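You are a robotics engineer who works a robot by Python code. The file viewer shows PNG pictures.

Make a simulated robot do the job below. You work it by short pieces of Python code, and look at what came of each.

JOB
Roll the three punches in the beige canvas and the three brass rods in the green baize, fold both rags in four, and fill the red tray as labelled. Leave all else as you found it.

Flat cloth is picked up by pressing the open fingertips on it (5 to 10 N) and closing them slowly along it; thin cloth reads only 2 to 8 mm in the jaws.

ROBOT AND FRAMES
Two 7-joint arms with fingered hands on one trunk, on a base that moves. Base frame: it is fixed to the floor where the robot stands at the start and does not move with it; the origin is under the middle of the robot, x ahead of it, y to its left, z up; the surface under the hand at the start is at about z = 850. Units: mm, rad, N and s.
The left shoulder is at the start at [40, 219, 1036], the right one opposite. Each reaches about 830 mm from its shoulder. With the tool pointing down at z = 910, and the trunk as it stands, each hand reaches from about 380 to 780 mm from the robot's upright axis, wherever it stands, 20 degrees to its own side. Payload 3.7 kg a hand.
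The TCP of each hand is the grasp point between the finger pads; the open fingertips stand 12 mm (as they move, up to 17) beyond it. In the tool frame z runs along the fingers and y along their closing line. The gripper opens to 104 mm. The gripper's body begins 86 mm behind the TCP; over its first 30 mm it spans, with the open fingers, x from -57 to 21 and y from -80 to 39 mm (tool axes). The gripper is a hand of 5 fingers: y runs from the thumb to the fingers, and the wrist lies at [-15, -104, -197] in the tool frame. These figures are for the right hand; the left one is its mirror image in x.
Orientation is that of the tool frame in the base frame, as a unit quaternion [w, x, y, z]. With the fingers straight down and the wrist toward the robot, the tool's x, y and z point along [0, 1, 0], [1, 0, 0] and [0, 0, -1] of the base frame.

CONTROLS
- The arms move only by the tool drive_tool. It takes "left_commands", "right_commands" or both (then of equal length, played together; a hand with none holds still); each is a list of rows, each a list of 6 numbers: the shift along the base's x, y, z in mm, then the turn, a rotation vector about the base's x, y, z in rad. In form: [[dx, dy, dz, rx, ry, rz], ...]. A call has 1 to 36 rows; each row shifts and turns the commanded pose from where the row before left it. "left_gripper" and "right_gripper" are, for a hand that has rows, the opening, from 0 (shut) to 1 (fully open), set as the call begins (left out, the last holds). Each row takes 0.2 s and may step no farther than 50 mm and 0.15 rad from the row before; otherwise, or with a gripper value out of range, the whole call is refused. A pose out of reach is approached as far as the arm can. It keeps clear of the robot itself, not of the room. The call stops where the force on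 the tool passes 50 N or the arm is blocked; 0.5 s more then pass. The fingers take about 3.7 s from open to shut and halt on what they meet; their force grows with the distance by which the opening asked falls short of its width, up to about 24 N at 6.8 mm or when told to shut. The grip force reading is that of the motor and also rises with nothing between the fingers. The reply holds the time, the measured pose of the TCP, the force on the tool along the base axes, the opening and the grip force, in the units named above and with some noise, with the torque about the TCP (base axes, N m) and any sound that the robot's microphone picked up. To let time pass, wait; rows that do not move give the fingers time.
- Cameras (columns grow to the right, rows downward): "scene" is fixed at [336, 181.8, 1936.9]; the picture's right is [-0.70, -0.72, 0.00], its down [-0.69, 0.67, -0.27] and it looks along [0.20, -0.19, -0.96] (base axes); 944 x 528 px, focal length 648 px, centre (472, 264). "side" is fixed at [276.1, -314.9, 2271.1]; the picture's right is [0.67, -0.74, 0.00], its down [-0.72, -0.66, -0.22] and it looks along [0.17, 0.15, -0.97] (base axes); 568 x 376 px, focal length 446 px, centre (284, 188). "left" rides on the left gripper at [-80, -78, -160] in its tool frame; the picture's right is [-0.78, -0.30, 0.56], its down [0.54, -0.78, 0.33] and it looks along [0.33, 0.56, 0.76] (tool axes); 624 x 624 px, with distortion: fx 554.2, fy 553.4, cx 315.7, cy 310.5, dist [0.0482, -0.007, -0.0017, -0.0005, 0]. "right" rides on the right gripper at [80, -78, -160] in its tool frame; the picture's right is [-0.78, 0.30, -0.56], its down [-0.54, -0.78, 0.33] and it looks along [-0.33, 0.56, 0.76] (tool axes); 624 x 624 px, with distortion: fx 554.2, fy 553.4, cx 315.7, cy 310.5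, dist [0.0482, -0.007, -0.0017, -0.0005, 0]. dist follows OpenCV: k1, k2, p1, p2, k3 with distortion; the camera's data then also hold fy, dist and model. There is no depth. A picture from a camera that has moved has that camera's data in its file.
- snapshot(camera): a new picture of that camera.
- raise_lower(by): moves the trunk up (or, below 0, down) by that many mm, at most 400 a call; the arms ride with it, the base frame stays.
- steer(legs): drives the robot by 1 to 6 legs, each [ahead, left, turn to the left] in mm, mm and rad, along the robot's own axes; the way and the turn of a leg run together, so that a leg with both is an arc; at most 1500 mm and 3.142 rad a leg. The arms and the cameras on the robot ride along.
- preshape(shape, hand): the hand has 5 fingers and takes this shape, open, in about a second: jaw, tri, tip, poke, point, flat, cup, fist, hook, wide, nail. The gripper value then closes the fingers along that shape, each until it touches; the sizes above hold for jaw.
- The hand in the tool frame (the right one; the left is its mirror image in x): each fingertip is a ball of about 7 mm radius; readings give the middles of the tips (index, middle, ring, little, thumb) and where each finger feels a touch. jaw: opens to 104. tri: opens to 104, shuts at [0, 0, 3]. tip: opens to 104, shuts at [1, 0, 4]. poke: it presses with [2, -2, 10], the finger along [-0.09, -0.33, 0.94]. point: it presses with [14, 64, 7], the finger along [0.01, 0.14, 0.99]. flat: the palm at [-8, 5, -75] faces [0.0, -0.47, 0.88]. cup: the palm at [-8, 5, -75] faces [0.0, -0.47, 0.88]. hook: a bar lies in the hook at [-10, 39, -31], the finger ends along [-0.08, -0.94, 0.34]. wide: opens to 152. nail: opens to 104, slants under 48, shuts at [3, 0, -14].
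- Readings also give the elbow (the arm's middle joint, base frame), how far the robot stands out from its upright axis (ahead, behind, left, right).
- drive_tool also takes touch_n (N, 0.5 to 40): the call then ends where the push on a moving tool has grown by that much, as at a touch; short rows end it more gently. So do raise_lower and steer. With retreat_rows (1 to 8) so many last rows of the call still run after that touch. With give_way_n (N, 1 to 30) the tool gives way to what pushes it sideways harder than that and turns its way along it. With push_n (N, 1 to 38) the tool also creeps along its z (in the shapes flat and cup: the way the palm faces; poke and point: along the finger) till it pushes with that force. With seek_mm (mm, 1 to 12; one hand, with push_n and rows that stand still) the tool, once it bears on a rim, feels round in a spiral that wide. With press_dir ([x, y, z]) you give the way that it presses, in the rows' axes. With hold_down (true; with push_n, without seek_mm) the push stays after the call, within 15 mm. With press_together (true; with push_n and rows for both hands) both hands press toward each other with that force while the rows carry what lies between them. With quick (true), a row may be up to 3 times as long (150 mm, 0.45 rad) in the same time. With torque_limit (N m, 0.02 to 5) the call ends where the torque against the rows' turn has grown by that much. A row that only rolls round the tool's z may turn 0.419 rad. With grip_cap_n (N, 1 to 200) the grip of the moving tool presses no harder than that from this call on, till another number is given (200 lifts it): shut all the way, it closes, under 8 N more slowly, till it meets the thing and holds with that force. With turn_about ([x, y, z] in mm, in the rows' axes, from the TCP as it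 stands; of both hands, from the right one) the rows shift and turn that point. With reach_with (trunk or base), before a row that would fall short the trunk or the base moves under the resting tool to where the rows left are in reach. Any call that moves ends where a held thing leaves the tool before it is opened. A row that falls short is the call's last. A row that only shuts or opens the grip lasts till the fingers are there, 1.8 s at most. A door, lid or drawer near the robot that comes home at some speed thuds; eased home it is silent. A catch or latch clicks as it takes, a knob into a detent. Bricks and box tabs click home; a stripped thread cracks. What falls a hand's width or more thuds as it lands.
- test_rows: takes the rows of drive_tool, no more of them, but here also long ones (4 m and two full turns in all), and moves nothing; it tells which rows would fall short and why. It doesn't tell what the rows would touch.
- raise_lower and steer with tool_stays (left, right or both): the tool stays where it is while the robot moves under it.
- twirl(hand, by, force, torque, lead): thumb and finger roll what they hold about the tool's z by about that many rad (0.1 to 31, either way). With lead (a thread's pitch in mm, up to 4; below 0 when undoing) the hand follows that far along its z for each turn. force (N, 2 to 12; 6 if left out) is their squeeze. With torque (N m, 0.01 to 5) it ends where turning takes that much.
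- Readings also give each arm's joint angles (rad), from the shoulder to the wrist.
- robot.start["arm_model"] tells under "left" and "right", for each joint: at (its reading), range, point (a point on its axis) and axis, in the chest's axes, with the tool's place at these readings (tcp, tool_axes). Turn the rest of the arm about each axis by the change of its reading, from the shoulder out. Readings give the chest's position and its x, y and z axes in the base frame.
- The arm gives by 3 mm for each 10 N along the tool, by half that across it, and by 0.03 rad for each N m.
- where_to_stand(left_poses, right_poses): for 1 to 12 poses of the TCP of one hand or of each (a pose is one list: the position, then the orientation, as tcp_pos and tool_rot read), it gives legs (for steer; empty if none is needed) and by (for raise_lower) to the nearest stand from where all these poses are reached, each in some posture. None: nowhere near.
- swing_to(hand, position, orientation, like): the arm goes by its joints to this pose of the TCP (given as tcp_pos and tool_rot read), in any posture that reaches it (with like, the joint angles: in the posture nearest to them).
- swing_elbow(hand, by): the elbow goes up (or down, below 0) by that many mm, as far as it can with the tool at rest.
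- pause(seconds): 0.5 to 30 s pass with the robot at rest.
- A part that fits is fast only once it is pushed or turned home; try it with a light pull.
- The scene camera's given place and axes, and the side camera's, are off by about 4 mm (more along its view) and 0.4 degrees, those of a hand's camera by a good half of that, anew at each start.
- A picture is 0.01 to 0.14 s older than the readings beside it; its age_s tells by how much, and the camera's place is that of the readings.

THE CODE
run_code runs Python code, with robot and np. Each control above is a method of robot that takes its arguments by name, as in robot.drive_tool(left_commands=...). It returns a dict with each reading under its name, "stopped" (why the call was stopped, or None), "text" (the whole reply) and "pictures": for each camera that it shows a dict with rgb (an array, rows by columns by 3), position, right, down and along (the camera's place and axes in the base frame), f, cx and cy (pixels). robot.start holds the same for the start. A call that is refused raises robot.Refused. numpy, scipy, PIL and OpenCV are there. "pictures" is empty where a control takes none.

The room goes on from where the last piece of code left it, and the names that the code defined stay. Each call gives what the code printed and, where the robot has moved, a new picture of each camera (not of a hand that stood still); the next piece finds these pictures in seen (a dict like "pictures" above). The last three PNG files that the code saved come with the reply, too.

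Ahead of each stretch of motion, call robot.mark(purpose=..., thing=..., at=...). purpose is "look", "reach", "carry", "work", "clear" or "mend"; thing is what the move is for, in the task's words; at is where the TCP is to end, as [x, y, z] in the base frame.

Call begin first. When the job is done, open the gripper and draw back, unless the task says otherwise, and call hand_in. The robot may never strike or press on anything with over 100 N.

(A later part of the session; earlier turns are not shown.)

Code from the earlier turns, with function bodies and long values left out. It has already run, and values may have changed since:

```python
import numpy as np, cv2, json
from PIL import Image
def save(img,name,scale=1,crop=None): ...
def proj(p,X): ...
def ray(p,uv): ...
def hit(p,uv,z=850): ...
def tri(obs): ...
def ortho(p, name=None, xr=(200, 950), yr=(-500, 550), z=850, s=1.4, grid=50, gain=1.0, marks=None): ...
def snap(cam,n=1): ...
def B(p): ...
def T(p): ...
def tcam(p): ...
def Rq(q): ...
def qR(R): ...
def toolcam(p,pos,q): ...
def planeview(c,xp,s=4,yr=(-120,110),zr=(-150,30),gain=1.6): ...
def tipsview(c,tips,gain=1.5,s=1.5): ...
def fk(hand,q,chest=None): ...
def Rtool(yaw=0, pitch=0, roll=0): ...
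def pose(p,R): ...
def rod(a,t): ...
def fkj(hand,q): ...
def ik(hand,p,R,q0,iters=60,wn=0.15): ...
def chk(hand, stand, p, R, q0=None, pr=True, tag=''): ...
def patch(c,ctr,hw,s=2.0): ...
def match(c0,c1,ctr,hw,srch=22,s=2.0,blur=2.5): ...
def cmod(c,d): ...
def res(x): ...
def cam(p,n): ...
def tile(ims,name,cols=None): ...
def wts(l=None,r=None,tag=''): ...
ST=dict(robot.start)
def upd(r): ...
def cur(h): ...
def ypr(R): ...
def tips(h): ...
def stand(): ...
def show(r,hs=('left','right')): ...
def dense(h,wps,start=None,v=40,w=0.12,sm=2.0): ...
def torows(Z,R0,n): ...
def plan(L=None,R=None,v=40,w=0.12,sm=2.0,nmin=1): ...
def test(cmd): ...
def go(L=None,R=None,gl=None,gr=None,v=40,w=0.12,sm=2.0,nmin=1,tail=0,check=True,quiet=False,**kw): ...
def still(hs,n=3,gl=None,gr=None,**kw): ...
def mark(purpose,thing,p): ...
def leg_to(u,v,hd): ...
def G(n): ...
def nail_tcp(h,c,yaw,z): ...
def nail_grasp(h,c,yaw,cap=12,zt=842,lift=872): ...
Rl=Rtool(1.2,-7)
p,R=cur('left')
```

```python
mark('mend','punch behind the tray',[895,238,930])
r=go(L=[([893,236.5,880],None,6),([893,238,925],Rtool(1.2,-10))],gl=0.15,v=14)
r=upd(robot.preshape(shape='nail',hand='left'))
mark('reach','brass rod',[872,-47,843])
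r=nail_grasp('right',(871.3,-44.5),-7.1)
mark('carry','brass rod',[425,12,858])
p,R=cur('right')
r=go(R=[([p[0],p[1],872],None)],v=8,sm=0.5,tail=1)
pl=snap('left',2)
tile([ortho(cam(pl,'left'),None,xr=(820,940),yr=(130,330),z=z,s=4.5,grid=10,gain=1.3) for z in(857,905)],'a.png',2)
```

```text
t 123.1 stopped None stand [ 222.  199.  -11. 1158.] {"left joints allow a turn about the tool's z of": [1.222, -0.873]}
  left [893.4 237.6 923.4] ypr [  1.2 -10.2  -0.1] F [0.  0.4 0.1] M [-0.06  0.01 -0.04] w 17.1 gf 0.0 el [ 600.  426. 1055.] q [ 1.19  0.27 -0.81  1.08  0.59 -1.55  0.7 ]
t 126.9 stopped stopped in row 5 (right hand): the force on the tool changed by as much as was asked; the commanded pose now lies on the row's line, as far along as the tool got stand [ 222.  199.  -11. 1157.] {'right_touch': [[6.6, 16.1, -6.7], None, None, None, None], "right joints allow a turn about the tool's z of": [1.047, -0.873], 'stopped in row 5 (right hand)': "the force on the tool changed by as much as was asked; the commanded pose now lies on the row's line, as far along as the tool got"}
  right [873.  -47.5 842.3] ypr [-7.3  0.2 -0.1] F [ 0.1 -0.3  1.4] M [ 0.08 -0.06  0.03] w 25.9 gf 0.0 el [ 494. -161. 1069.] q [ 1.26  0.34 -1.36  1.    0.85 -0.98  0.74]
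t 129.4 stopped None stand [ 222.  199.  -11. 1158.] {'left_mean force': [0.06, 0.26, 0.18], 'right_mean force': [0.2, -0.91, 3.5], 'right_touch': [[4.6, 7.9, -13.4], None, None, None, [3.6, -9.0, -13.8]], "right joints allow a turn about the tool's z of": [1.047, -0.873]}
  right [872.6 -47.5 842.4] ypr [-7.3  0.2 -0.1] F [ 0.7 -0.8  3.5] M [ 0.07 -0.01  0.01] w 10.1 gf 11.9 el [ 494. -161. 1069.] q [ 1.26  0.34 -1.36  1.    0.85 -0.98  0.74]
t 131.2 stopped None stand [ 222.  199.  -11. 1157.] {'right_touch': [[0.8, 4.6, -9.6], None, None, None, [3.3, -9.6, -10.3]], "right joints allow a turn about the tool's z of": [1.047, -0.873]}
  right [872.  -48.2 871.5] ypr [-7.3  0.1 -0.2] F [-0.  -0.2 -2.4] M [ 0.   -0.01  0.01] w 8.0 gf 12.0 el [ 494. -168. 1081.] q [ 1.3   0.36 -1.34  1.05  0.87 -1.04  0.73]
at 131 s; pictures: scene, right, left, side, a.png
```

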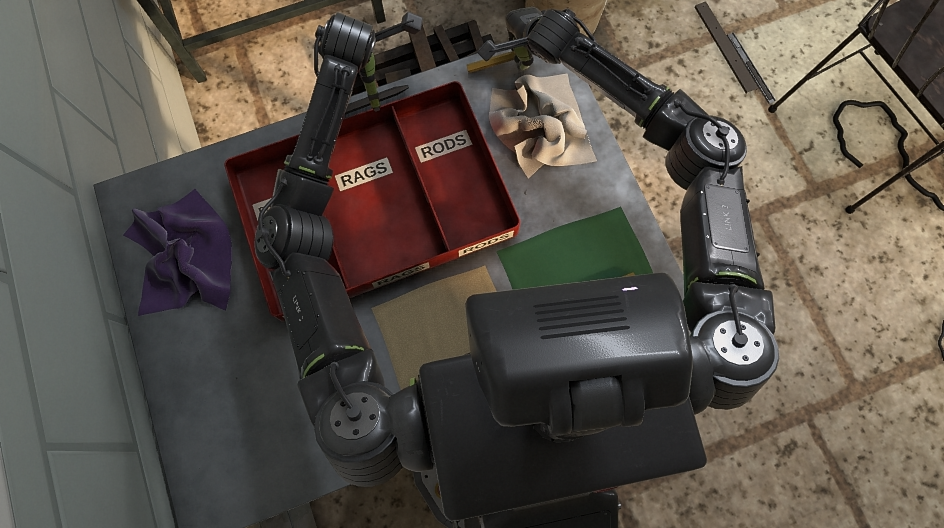

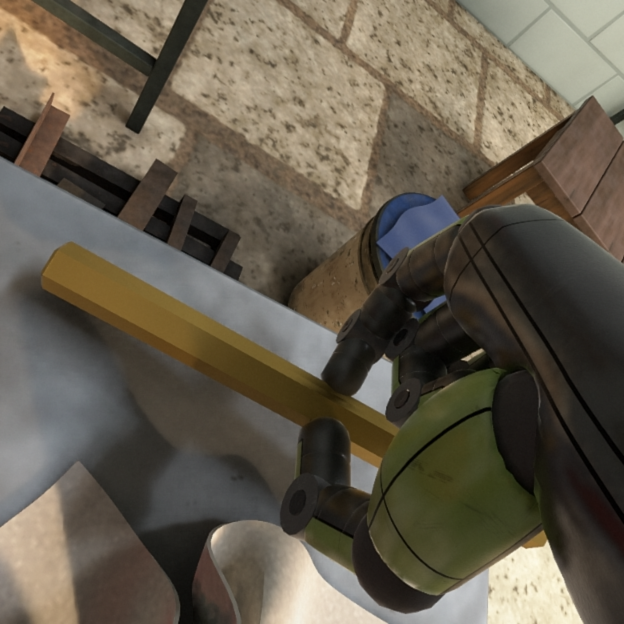

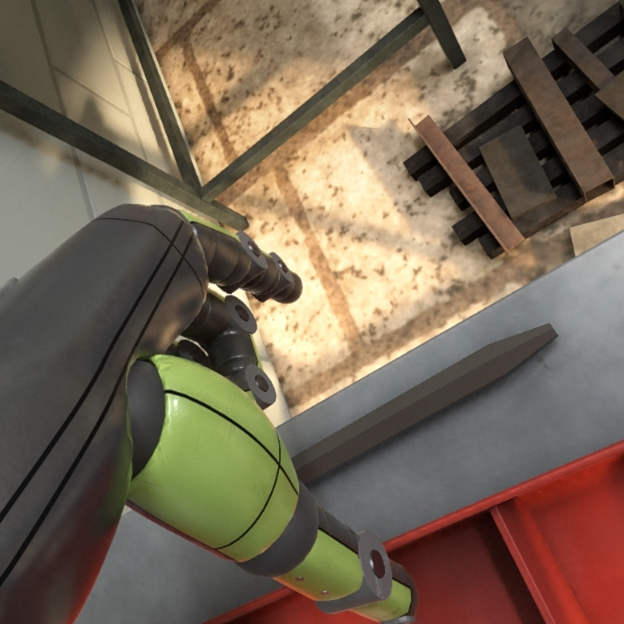

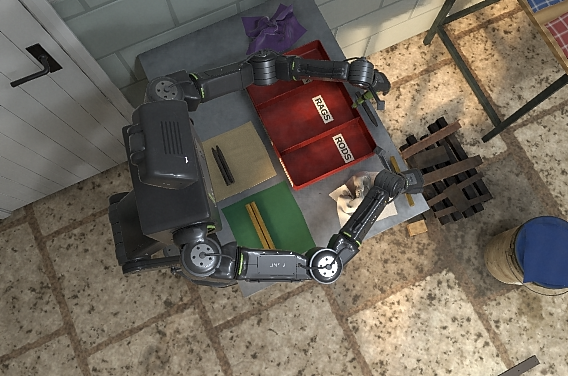

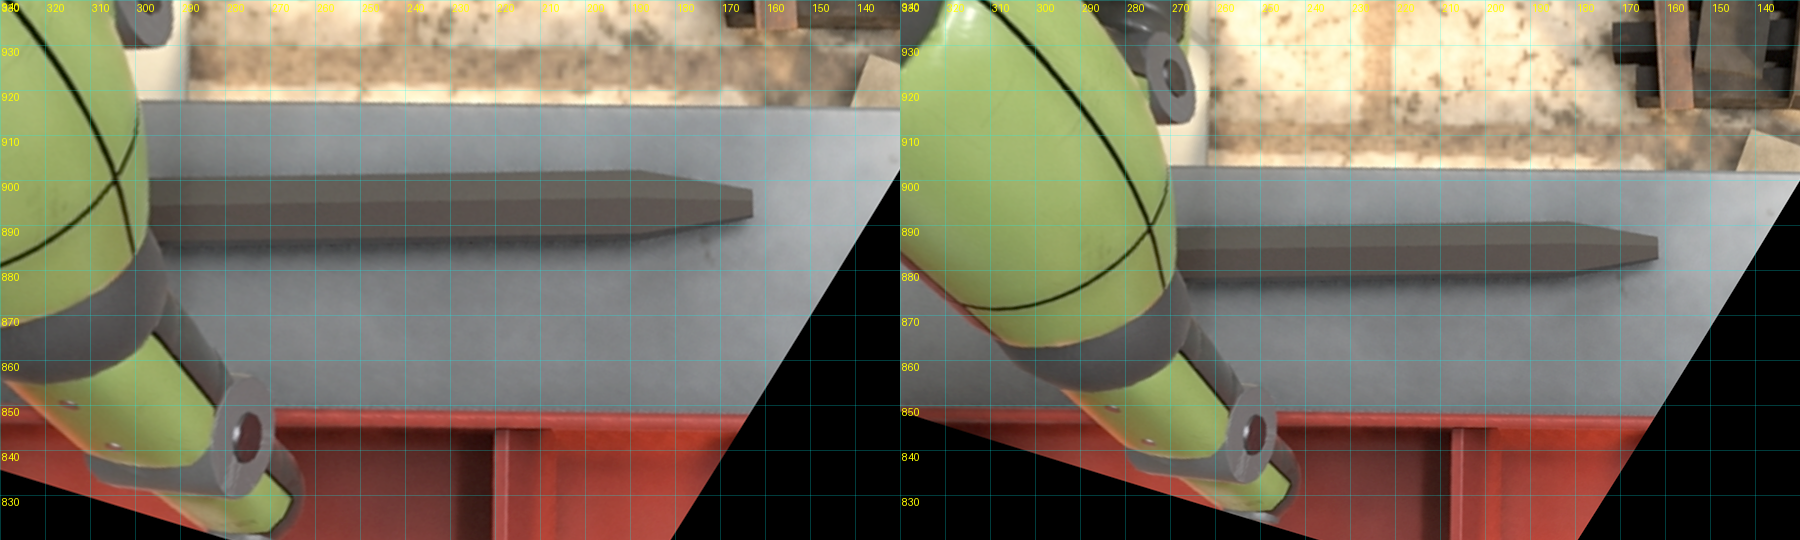

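```python
mark('reach','punch behind the tray',[899,239,843])
om=np.array([-3,-1,-14.])
Rl=Rtool(0.9,-12)
def at_tips(m,R,o=om): return np.array(m,float)-R@o
r=go(L=[(at_tips([898,236,925],Rl),Rl)],gl=0.21,nmin=14,sm=1)
print(ST['left_fingertips'])
r=go(L=[(at_tips([898,236,850],Rl),Rl)],v=5,sm=0,touch_n=2)
print(np.round(tips('left')[[0,4]],1))
```

```text
t 134.4 stopped None stand [ 222.  199.  -11. 1157.] {'right_touch': [[1.1, 4.2, -9.5], None, None, None, [2.4, -8.9, -10.2]], "left joints allow a turn about the tool's z of": [1.047, -0.873]}
  left [895.7 239.  910.8] ypr [  1.2 -12.    0.2] F [-0.1  0.4  0.4] M [-0.05  0.01 -0.02] w 22.0 gf 0.0 el [ 601.  421. 1054.] q [ 1.19  0.26 -0.81  1.02  0.6  -1.53  0.67]
[[-1.7, 17.9, -13.5], [9.3, -3.7, -47.2], [25.8, -7.5, -55.2], [36.3, -7.8, -62.0], [-1.7, -19.3, -14.4]]
t 137.8 stopped stopped in row 15 (left hand): the force on the tool changed by as much as was asked; the commanded pose now lies on the row's line, as far along as the tool got stand [ 222.  199.  -11. 1157.] {'left_touch': [[-4.5, 22.0, -7.0], None, None, None, None], 'right_touch': [[0.3, 5.4, -9.7], None, None, None, [4.0, -9.3, -10.5]], "left joints allow a turn about the tool's z of": [1.047, -0.698], 'stopped in row 15 (left hand)': "the force on the tool changed by as much as was asked; the commanded pose now lies on the row's line, as far along as the tool got"}
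  left [895.  239.  847.5] ypr [  0.7 -11.9   0.1] F [-0.3  0.6  1.6] M [-0.06 -0.07 -0.01] w 21.7 gf 0.2 el [ 591.  419. 1027.] q [ 1.09  0.24 -0.82  0.97  0.56 -1.4   0.66]
[[914.8 236.2 857.2]
 [879.2 237.1 865.6]]
at 138 s; pictures: scene, left, side
```

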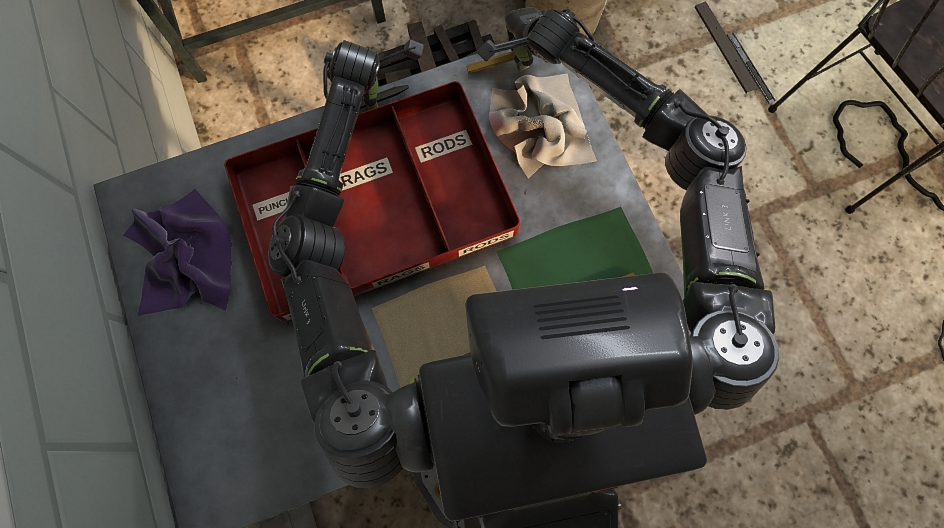

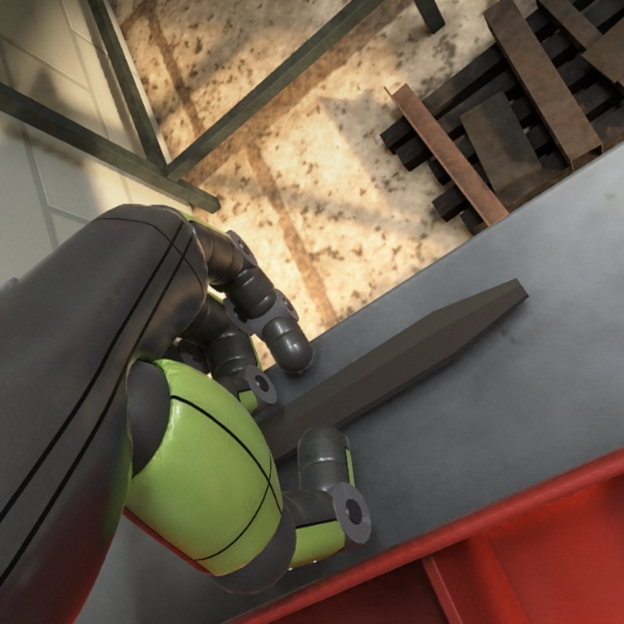

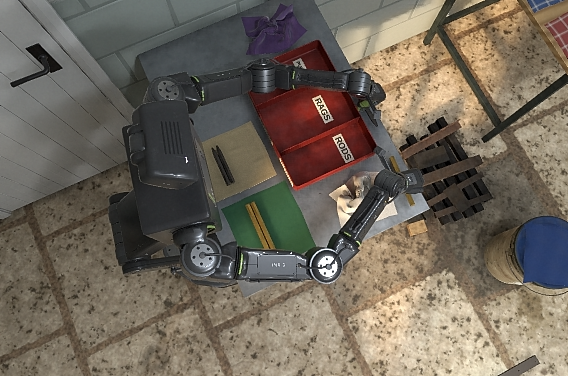

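```python
om=np.array([-2,-0.8,-14.]); Rl=Rtool(0.9,-3)
r=go(L=[(at_tips([904,236.5,857.8],Rl,om),Rl)],gl=0.15,v=2,w=0.04,sm=1,touch_n=6)
print(np.round(tips('left')[[0,4]],1))
r=still(['left'],5,gl=0.0,grip_cap_n=12,push_n=3)
print(ST['left_fingertips'],np.round(tips('left')[[0,4]],1))
mark('carry','punch',[402,262,858])
p,R=cur('left')
r=go(L=[([p[0],p[1],p[2]+16],None)],v=5,sm=0.5,tail=2)
print(ST['left_fingertips'])
```

```text
t 139.5 stopped None stand [ 222.  199.  -11. 1157.] {'left_touch': [[-2.7, 8.2, -13.3], None, None, None, [-3.0, -8.4, -12.0]], 'right_touch': [[0.1, 5.2, -8.3], None, None, None, [3.4, -8.2, -10.7]], "left joints allow a turn about the tool's z of": [1.222, -0.873]}
  left [904.3 238.  844.1] ypr [ 0.6 -3.3 -0.2] F [0.4 0.3 2.1] M [-0.05  0.03 -0.02] w 14.0 gf 1.0 el [ 581.  435. 1009.] q [ 1.02  0.29 -0.84  1.1   0.45 -1.31  0.75]
[[919.1 235.7 857.7]
 [891.5 235.1 859.8]]
t 141.1 stopped None stand [ 222.  199.  -11. 1158.] {'left_mean force': [0.38, 0.16, 3.08], 'left_touch': [[-3.3, 8.1, -13.7], None, None, None, [-2.9, -8.4, -12.5]], 'right_mean force': [-0.52, -0.14, -2.42], 'right_touch': [[-0.6, 6.1, -8.3], None, None, None, [3.6, -9.7, -9.1]], "left joints allow a turn about the tool's z of": [1.222, -0.873]}
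  left [904.1 237.7 843.8] ypr [ 0.6 -2.7 -0.4] F [0.1 0.2 3.1] M [-0.03  0.01 -0.01] w 12.6 gf 9.9 el [ 579.  436. 1008.] q [ 1.02  0.29 -0.84  1.11  0.45 -1.31  0.76]
[[-3.7, 13.0, -14.8], [8.6, -3.0, -58.5], [25.0, -5.6, -63.6], [36.5, -6.0, -70.0], [-3.0, -13.1, -15.2]] [[917.8 234.3 858. ]
 [891.8 234.7 859.6]]
t 142.4 stopped None stand [ 222.  199.  -11. 1157.] {'left_mean force': [0.09, 0.25, -1.73], 'left_touch': [[-0.5, 7.2, -8.7], None, None, None, [-2.2, -8.2, -10.4]], 'right_mean force': [-0.47, -0.13, -2.37], 'right_touch': [[-0.3, 5.4, -8.5], None, None, None, [3.9, -8.7, -9.0]], "left joints allow a turn about the tool's z of": [1.222, -0.873]}
  left [904.8 237.9 858.6] ypr [ 0.5 -2.8 -0.3] F [ 0.1  0.1 -1.7] M [-0.01  0.01 -0.01] w 9.4 gf 12.1 el [ 582.  437. 1013.] q [ 1.04  0.3  -0.84  1.13  0.46 -1.34  0.75]
[[-3.0, 12.3, -12.9], [8.6, -3.0, -58.5], [24.8, -4.6, -65.2], [36.5, -6.0, -70.0], [-3.2, -12.0, -14.3]]
at 142 s; pictures: scene, left, side
```

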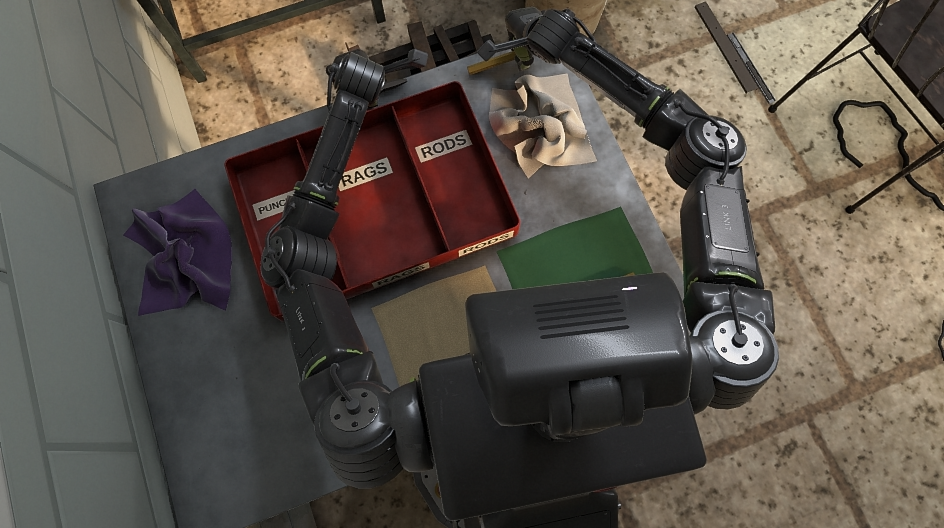

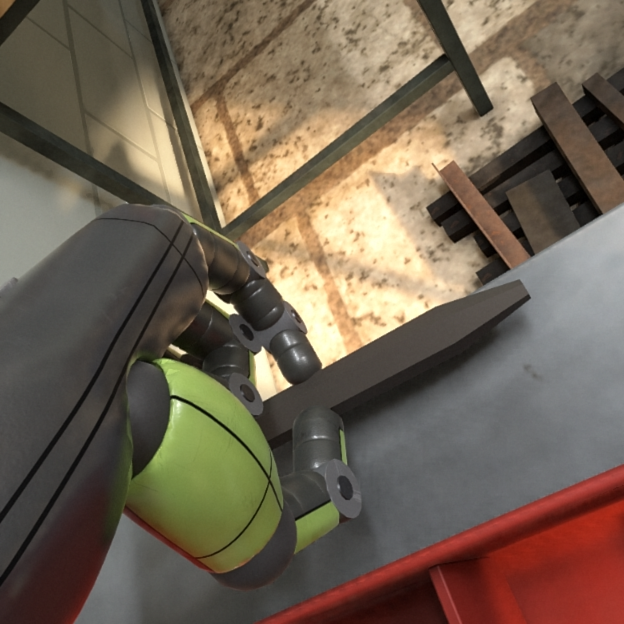

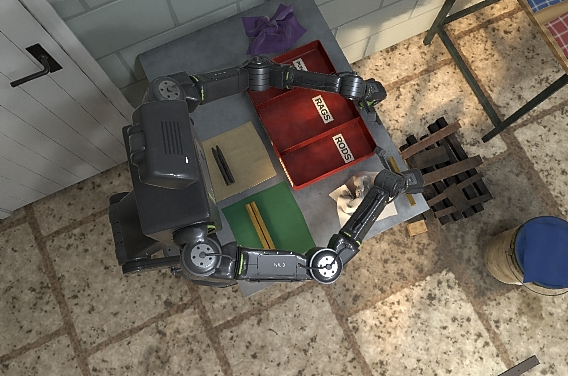

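```python
pl_,Rl=cur('left'); pr_,Rr=cur('right')
r=go(L=[([pl_[0],pl_[1],928],None,16),([850,240,932],Rtool(-10),20)],R=[([pr_[0],pr_[1],915],None,12),([805,-48,925],Rtool(-12),20)])
if not r['stopped']:
    lg=leg_to(-150,130,0); print(lg)
    r=upd(robot.steer(legs=[lg])); show(r)
```

```text
t 144.7 stopped None stand [ 222.  199.  -11. 1158.] {'left_touch': [[-0.5, 7.1, -9.1], None, None, None, [-4.5, -6.6, -10.2]], 'right_touch': [[-0.3, 6.0, -7.9], None, None, None, [3.9, -9.4, -9.3]], "left joints allow a turn about the tool's z of": [1.745, -1.745], "right joints allow a turn about the tool's z of": [1.745, -1.745]}
  left [849.5 240.3 932.1] ypr [-9.9 -0.1  0.1] F [ 0.1  0.  -1.9] M [0. 0. 0.] w 9.8 gf 11.7 el [ 575.  482. 1015.] q [ 1.01  0.44 -0.78  1.54  0.56 -1.52  0.68]
  right [804.4 -47.7 924.7] ypr [-12.    0.1  -0.1] F [-0.1 -0.4 -2.2] M [0.03 0.02 0.03] w 7.7 gf 11.9 el [ 464. -219. 1098.] q [ 1.34  0.55 -1.32  1.5   0.83 -1.29  0.99]
[-364.35111347704617, -103.27266698720165, 0.1845369060572588]
t 147.7 stopped None stand [-148.  127.   -0. 1158.] {'left_touch': [[-1.2, 7.0, -9.4], None, None, None, [-3.6, -6.4, -10.3]], 'right_touch': [[-0.1, 6.1, -9.3], None, None, None, [4.4, -8.8, -9.6]]}
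  left [462.  278.6 932.2] ypr [ 0.3 -0.1 -0.1] F [ 0.2  0.5 -2. ] M [-0.08  0.03 -0.04] w 9.8 gf 12.3 el [ 149.  467. 1015.] q [ 1.01  0.44 -0.78  1.54  0.56 -1.52  0.68]
  right [469.  -13.1 925.4] ypr [-1.8  0.1 -0.1] F [-0.2 -0.6 -2.3] M [ 0.07 -0.03  0.05] w 7.7 gf 12.0 el [ 165. -242. 1099.] q [ 1.34  0.55 -1.32  1.49  0.83 -1.29  0.98]
at 148 s; pictures: scene, right, left, side
```

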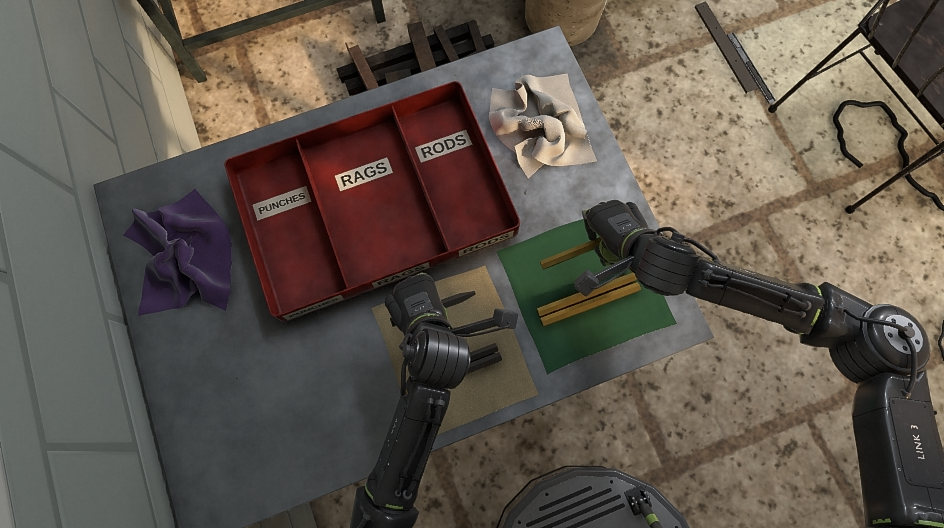

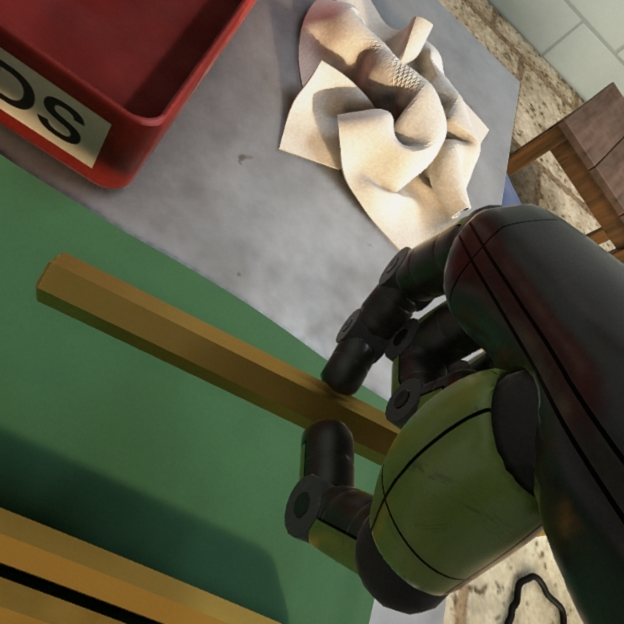

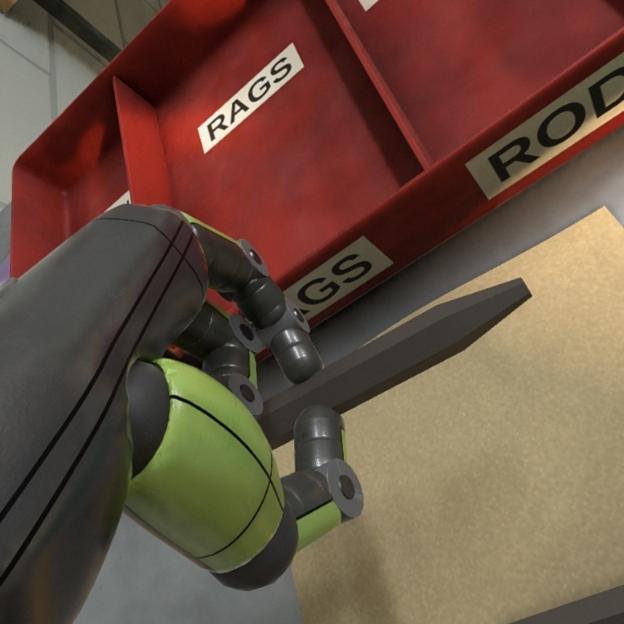

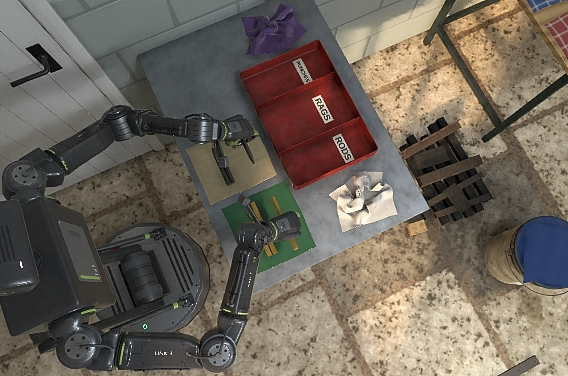

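```python
r=go(L=[([402,269,880],Rtool(0)),([402,269,868],None,8)],R=[([425,12,882],Rtool(-1.5)),([425,12,870],None,8)],v=22)
ims=[ortho(cam(snap(n,3),n),None,xr=(340,460),yr=(-100,360),z=864,s=3.8,grid=20,gain=1.4) for n in['scene','side']]
a=ortho(cam(snap('left'),'left'),None,xr=(340,460),yr=(130,360),z=864,s=3.8,grid=20,gain=1.4);b=ortho(cam(snap('right'),'right'),None,xr=(340,460),yr=(-100,130),z=864,s=3.8,grid=20,gain=1.4)
W=Image.new('RGB',(a.width+b.width,a.height));W.paste(a,(0,0));W.paste(b,(a.width,0))
tile(ims+[W],'a.png',1)
```

```text
t 149.4 stopped None stand [-148.  126.   -0. 1158.] {'left_touch': [[-0.8, 6.9, -9.2], None, None, None, [-2.9, -7.2, -9.9]], 'right_touch': [[-0.1, 5.5, -9.5], None, None, None, [4.1, -8.8, -9.1]], "left joints allow a turn about the tool's z of": [2.443, -0.873], "right joints allow a turn about the tool's z of": [1.92, -2.094]}
  left [401.9 269.  868.1] ypr [-0.1 -0.1 -0.1] F [-0.2  0.2 -1.8] M [-0.01 -0.02 -0.01] w 9.8 gf 12.6 el [106. 489. 971.] q [ 0.8   0.51 -0.81  1.77  0.46 -1.5   0.8 ]
  right [424.4  12.1 869.5] ypr [-1.7  0.2  0. ] F [-0.4 -0.2 -2.4] M [ 0.02 -0.05  0.01] w 7.7 gf 12.1 el [ 154. -244. 1066.] q [ 1.22  0.56 -1.37  1.65  0.69 -1.31  1.15]
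at 149 s; pictures: scene, right, left, side, a.png
```

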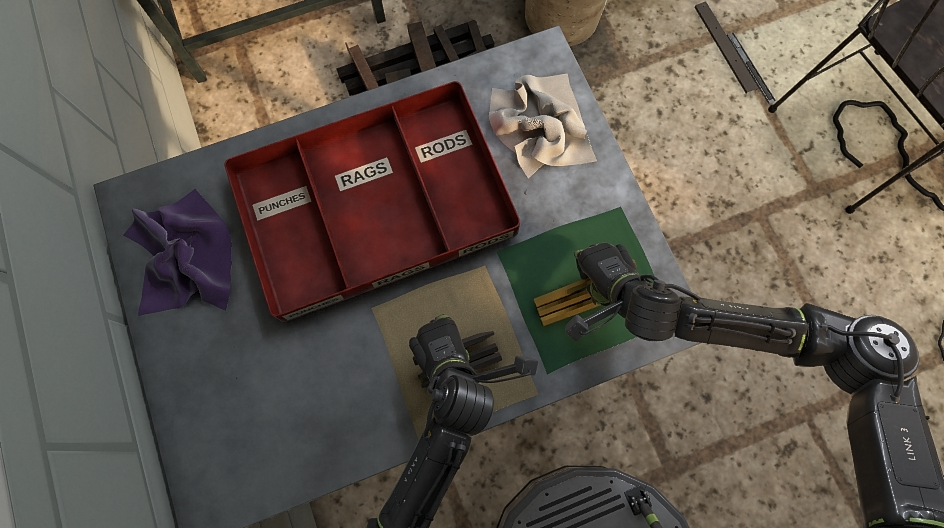

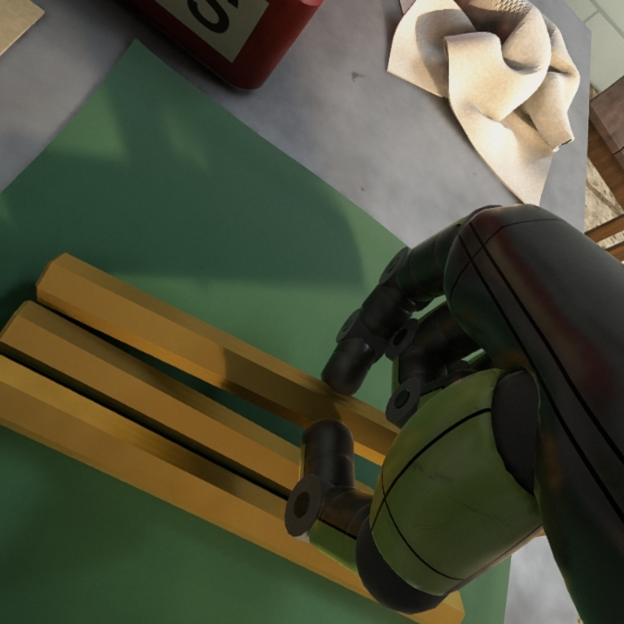

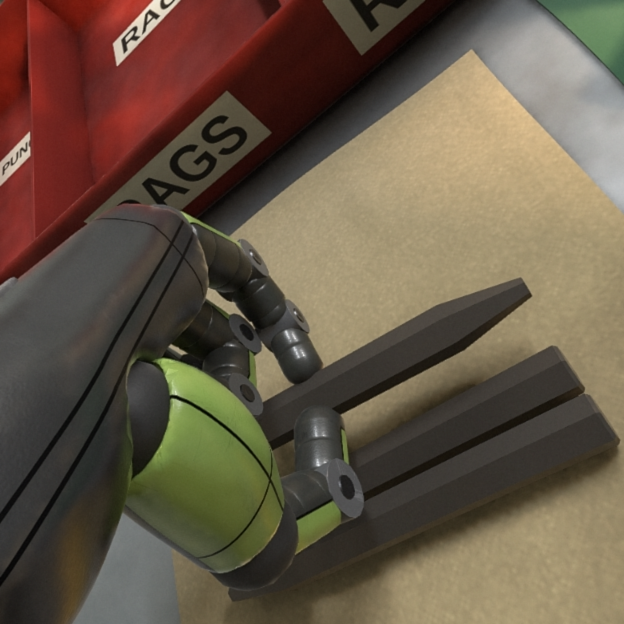

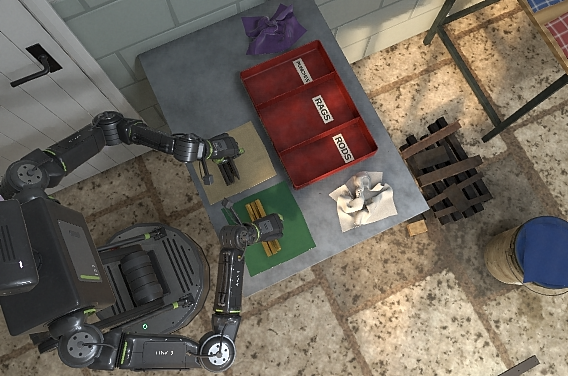

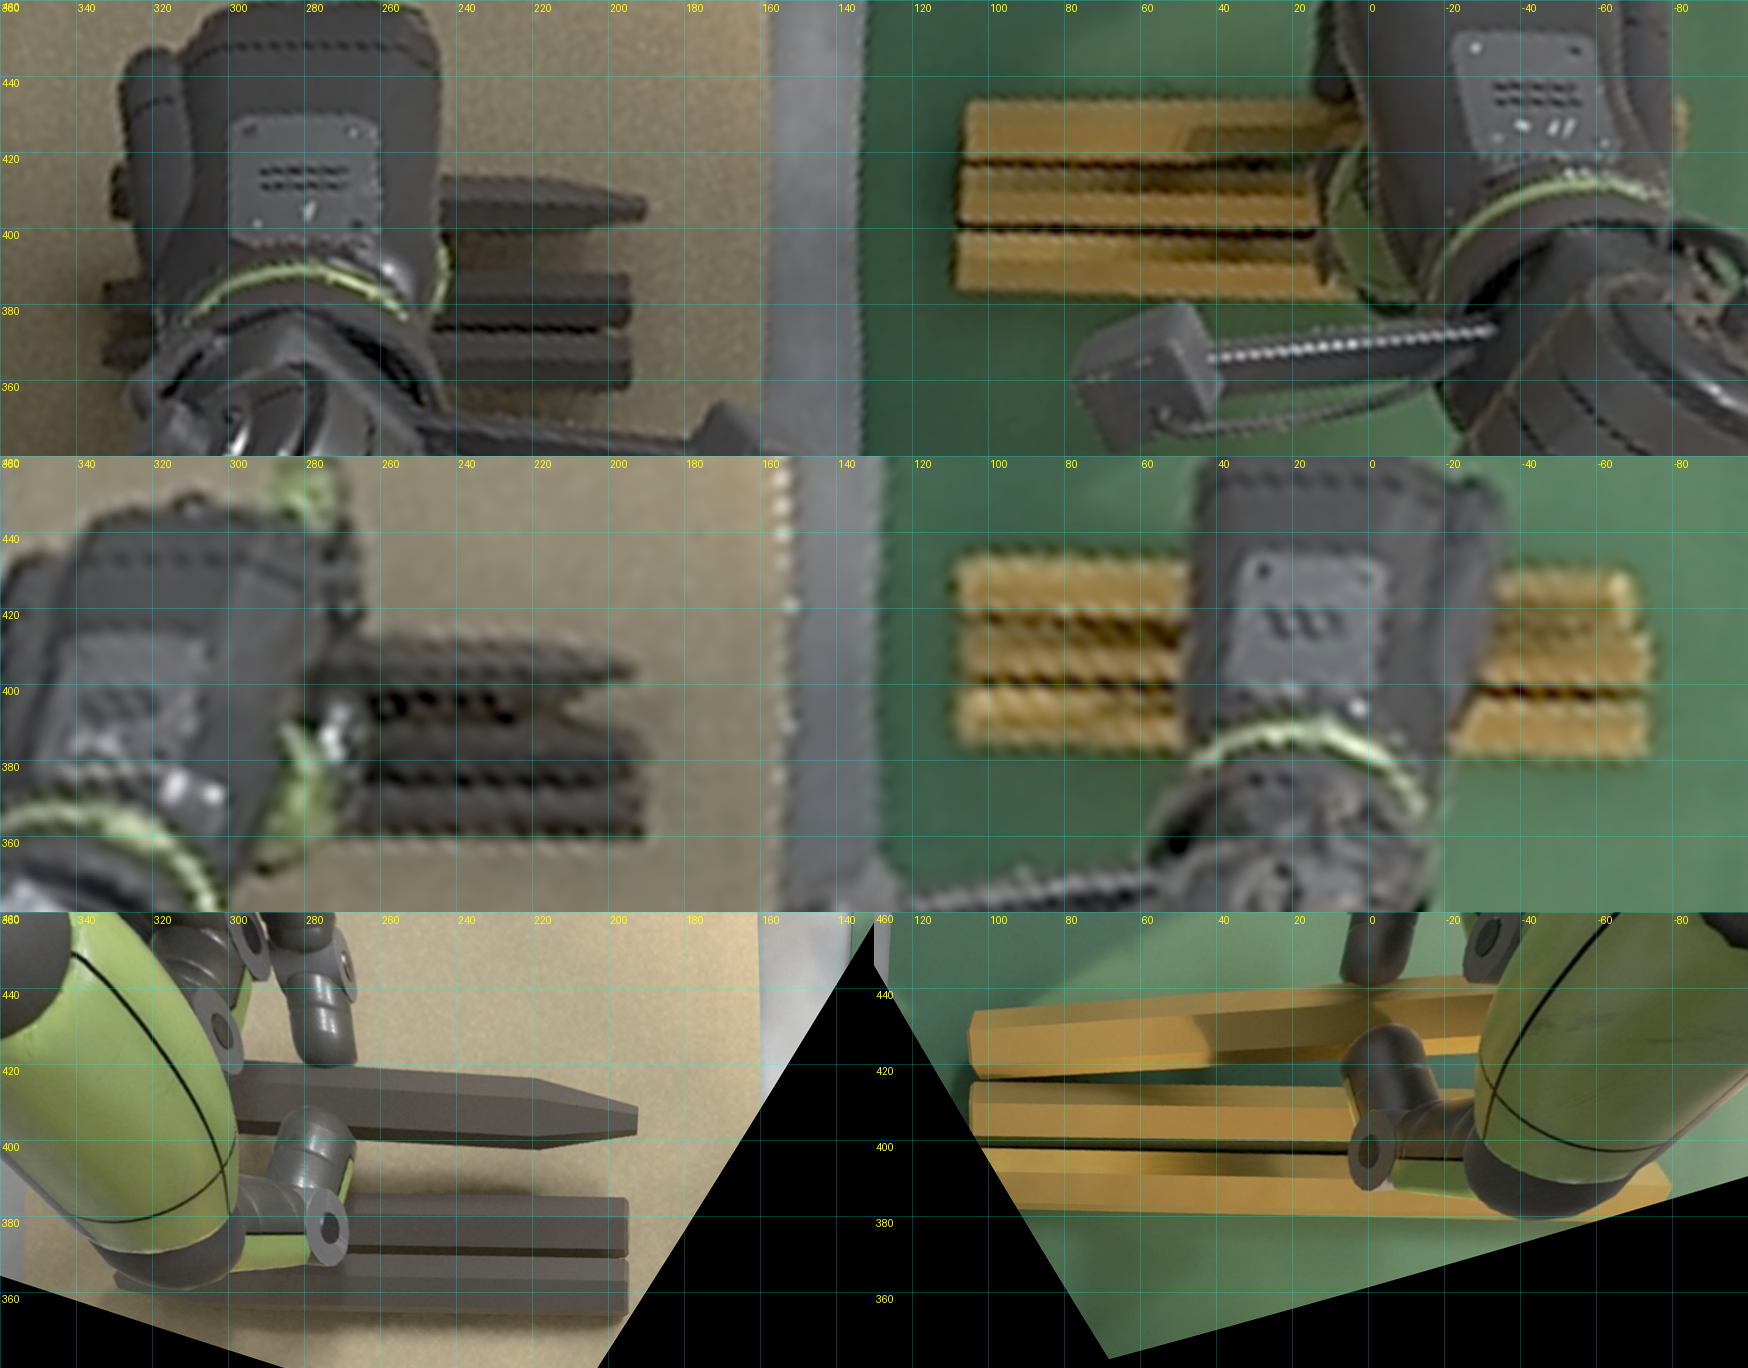

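```python
r=go(L=[([396.3,272,861],Rtool(1.4))],R=[([424.2,12.5,861],Rtool(-1.7))],v=4,sm=1)
r=go(L=[([396.3,272,857],None)],R=[([424.2,12.5,857.5],None)],v=2,sm=0,touch_n=2.5)
mark('clear','punch and brass rod',[396,272,900])
r=still(['left','right'],3,gl=0.24,gr=0.24)
r=go(L=[([396,272,890],None,15),([330,360,935],Rtool(-20))],R=[([424,12,890],None,15),([340,130,935],Rtool(20))])
ortho(cam(snap('scene',2),'scene'),'a.png',xr=(250,560),yr=(-170,460),z=857,s=2.5,grid=20,gain=1.3)
```

```text
t 150.5 stopped None stand [-148.  126.   -0. 1158.] {'left_touch': [[-1.0, 7.3, -8.9], None, None, None, [-3.7, -7.6, -9.5]], 'right_touch': [[-0.6, 6.2, -9.1], None, None, None, [1.9, -8.8, -8.4]], "left joints allow a turn about the tool's z of": [2.618, -0.873], "right joints allow a turn about the tool's z of": [1.92, -2.094]}
  left [396.3 272.4 861.6] ypr [ 1.5 -0.1  0.2] F [ 0.1  0.3 -1.6] M [-0.04  0.04 -0.02] w 9.8 gf 12.1 el [102. 490. 967.] q [ 0.78  0.51 -0.81  1.79  0.43 -1.52  0.83]
  right [424.8  12.6 861.5] ypr [-1.7  0.2  0. ] F [ 0.3 -0.1 -1.8] M [0.04 0.04 0.  ] w 7.7 gf 12.2 el [ 152. -244. 1062.] q [ 1.2   0.56 -1.37  1.64  0.67 -1.29  1.15]
t 151.6 stopped None stand [-148.  126.   -0. 1158.] {'left_touch': [[-0.5, 6.7, -8.9], None, None, None, [-2.6, -8.5, -10.1]], 'right_touch': [[1.4, 6.5, -8.8], None, None, None, [-0.4, -7.5, -10.3]], "left joints allow a turn about the tool's z of": [2.618, -0.873], "right joints allow a turn about the tool's z of": [1.92, -2.094]}
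  left [395.7 272.1 857.1] ypr [ 1.6 -0.1  0.2] F [ 0.3  0.6 -0.3] M [-0.02  0.03 -0.01] w 9.8 gf 11.8 el [100. 489. 965.] q [ 0.77  0.51 -0.82  1.78  0.43 -1.51  0.84]
  right [423.6  12.6 858.3] ypr [-1.7  0.1  0.1] F [ 0.2 -0.2 -0.6] M [0.07 0.04 0.01] w 7.7 gf 12.4 el [ 152. -243. 1060.] q [ 1.19  0.56 -1.37  1.64  0.66 -1.29  1.16]
t 153.3 stopped None stand [-148.  126.   -0. 1158.] {'left_mean force': [0.2, 0.17, 0.62], 'left_touch': [None, None, None, None, [-0.6, -20.1, -7.8]], 'right_mean force': [-0.29, -0.08, -0.08], "left joints allow a turn about the tool's z of": [2.618, -0.873], "right joints allow a turn about the tool's z of": [1.92, -2.094]}
  left [395.5 272.  856.8] ypr [ 1.6 -0.2  0.1] F [-0.7  0.1  0.9] M [-0.04 -0.02 -0.01] w 27.3 gf 0.0 el [100. 489. 965.] q [ 0.77  0.51 -0.82  1.78  0.43 -1.51  0.84]
  right [423.6  13.  858.1] ypr [-1.7  0.2  0. ] F [-0.3 -0.2  0.5] M [ 0.03 -0.02  0.01] w 24.8 gf 0.2 el [ 152. -243. 1060.] q [ 1.19  0.56 -1.38  1.64  0.67 -1.29  1.16]
t 156.0 stopped None stand [-148.  126.   -0. 1159.] {"left joints allow a turn about the tool's z of": [3.316, -2.443], "right joints allow a turn about the tool's z of": [2.443, -3.316]}
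  left [329.9 360.4 934.5] ypr [-20.    0.4  -0. ] F [ 0.1  0.1 -0.2] M [-0.03  0.01 -0.01] w 25.5 gf 0.0 el [  35.  594. 1020.] q [ 0.71  0.93 -0.58  2.06  0.96 -1.4   0.44]
  right [340.4 129.8 934.1] ypr [20.3 -0.4 -0.1] F [-0.1 -0.5  0.2] M [ 0.06 -0.01  0.02] w 24.8 gf 0.1 el [ 180. -204. 1091.] q [ 1.32  0.42 -1.37  1.87  0.83 -1.4   1.05]
at 156 s; pictures: scene, right, left, side, a.png
```

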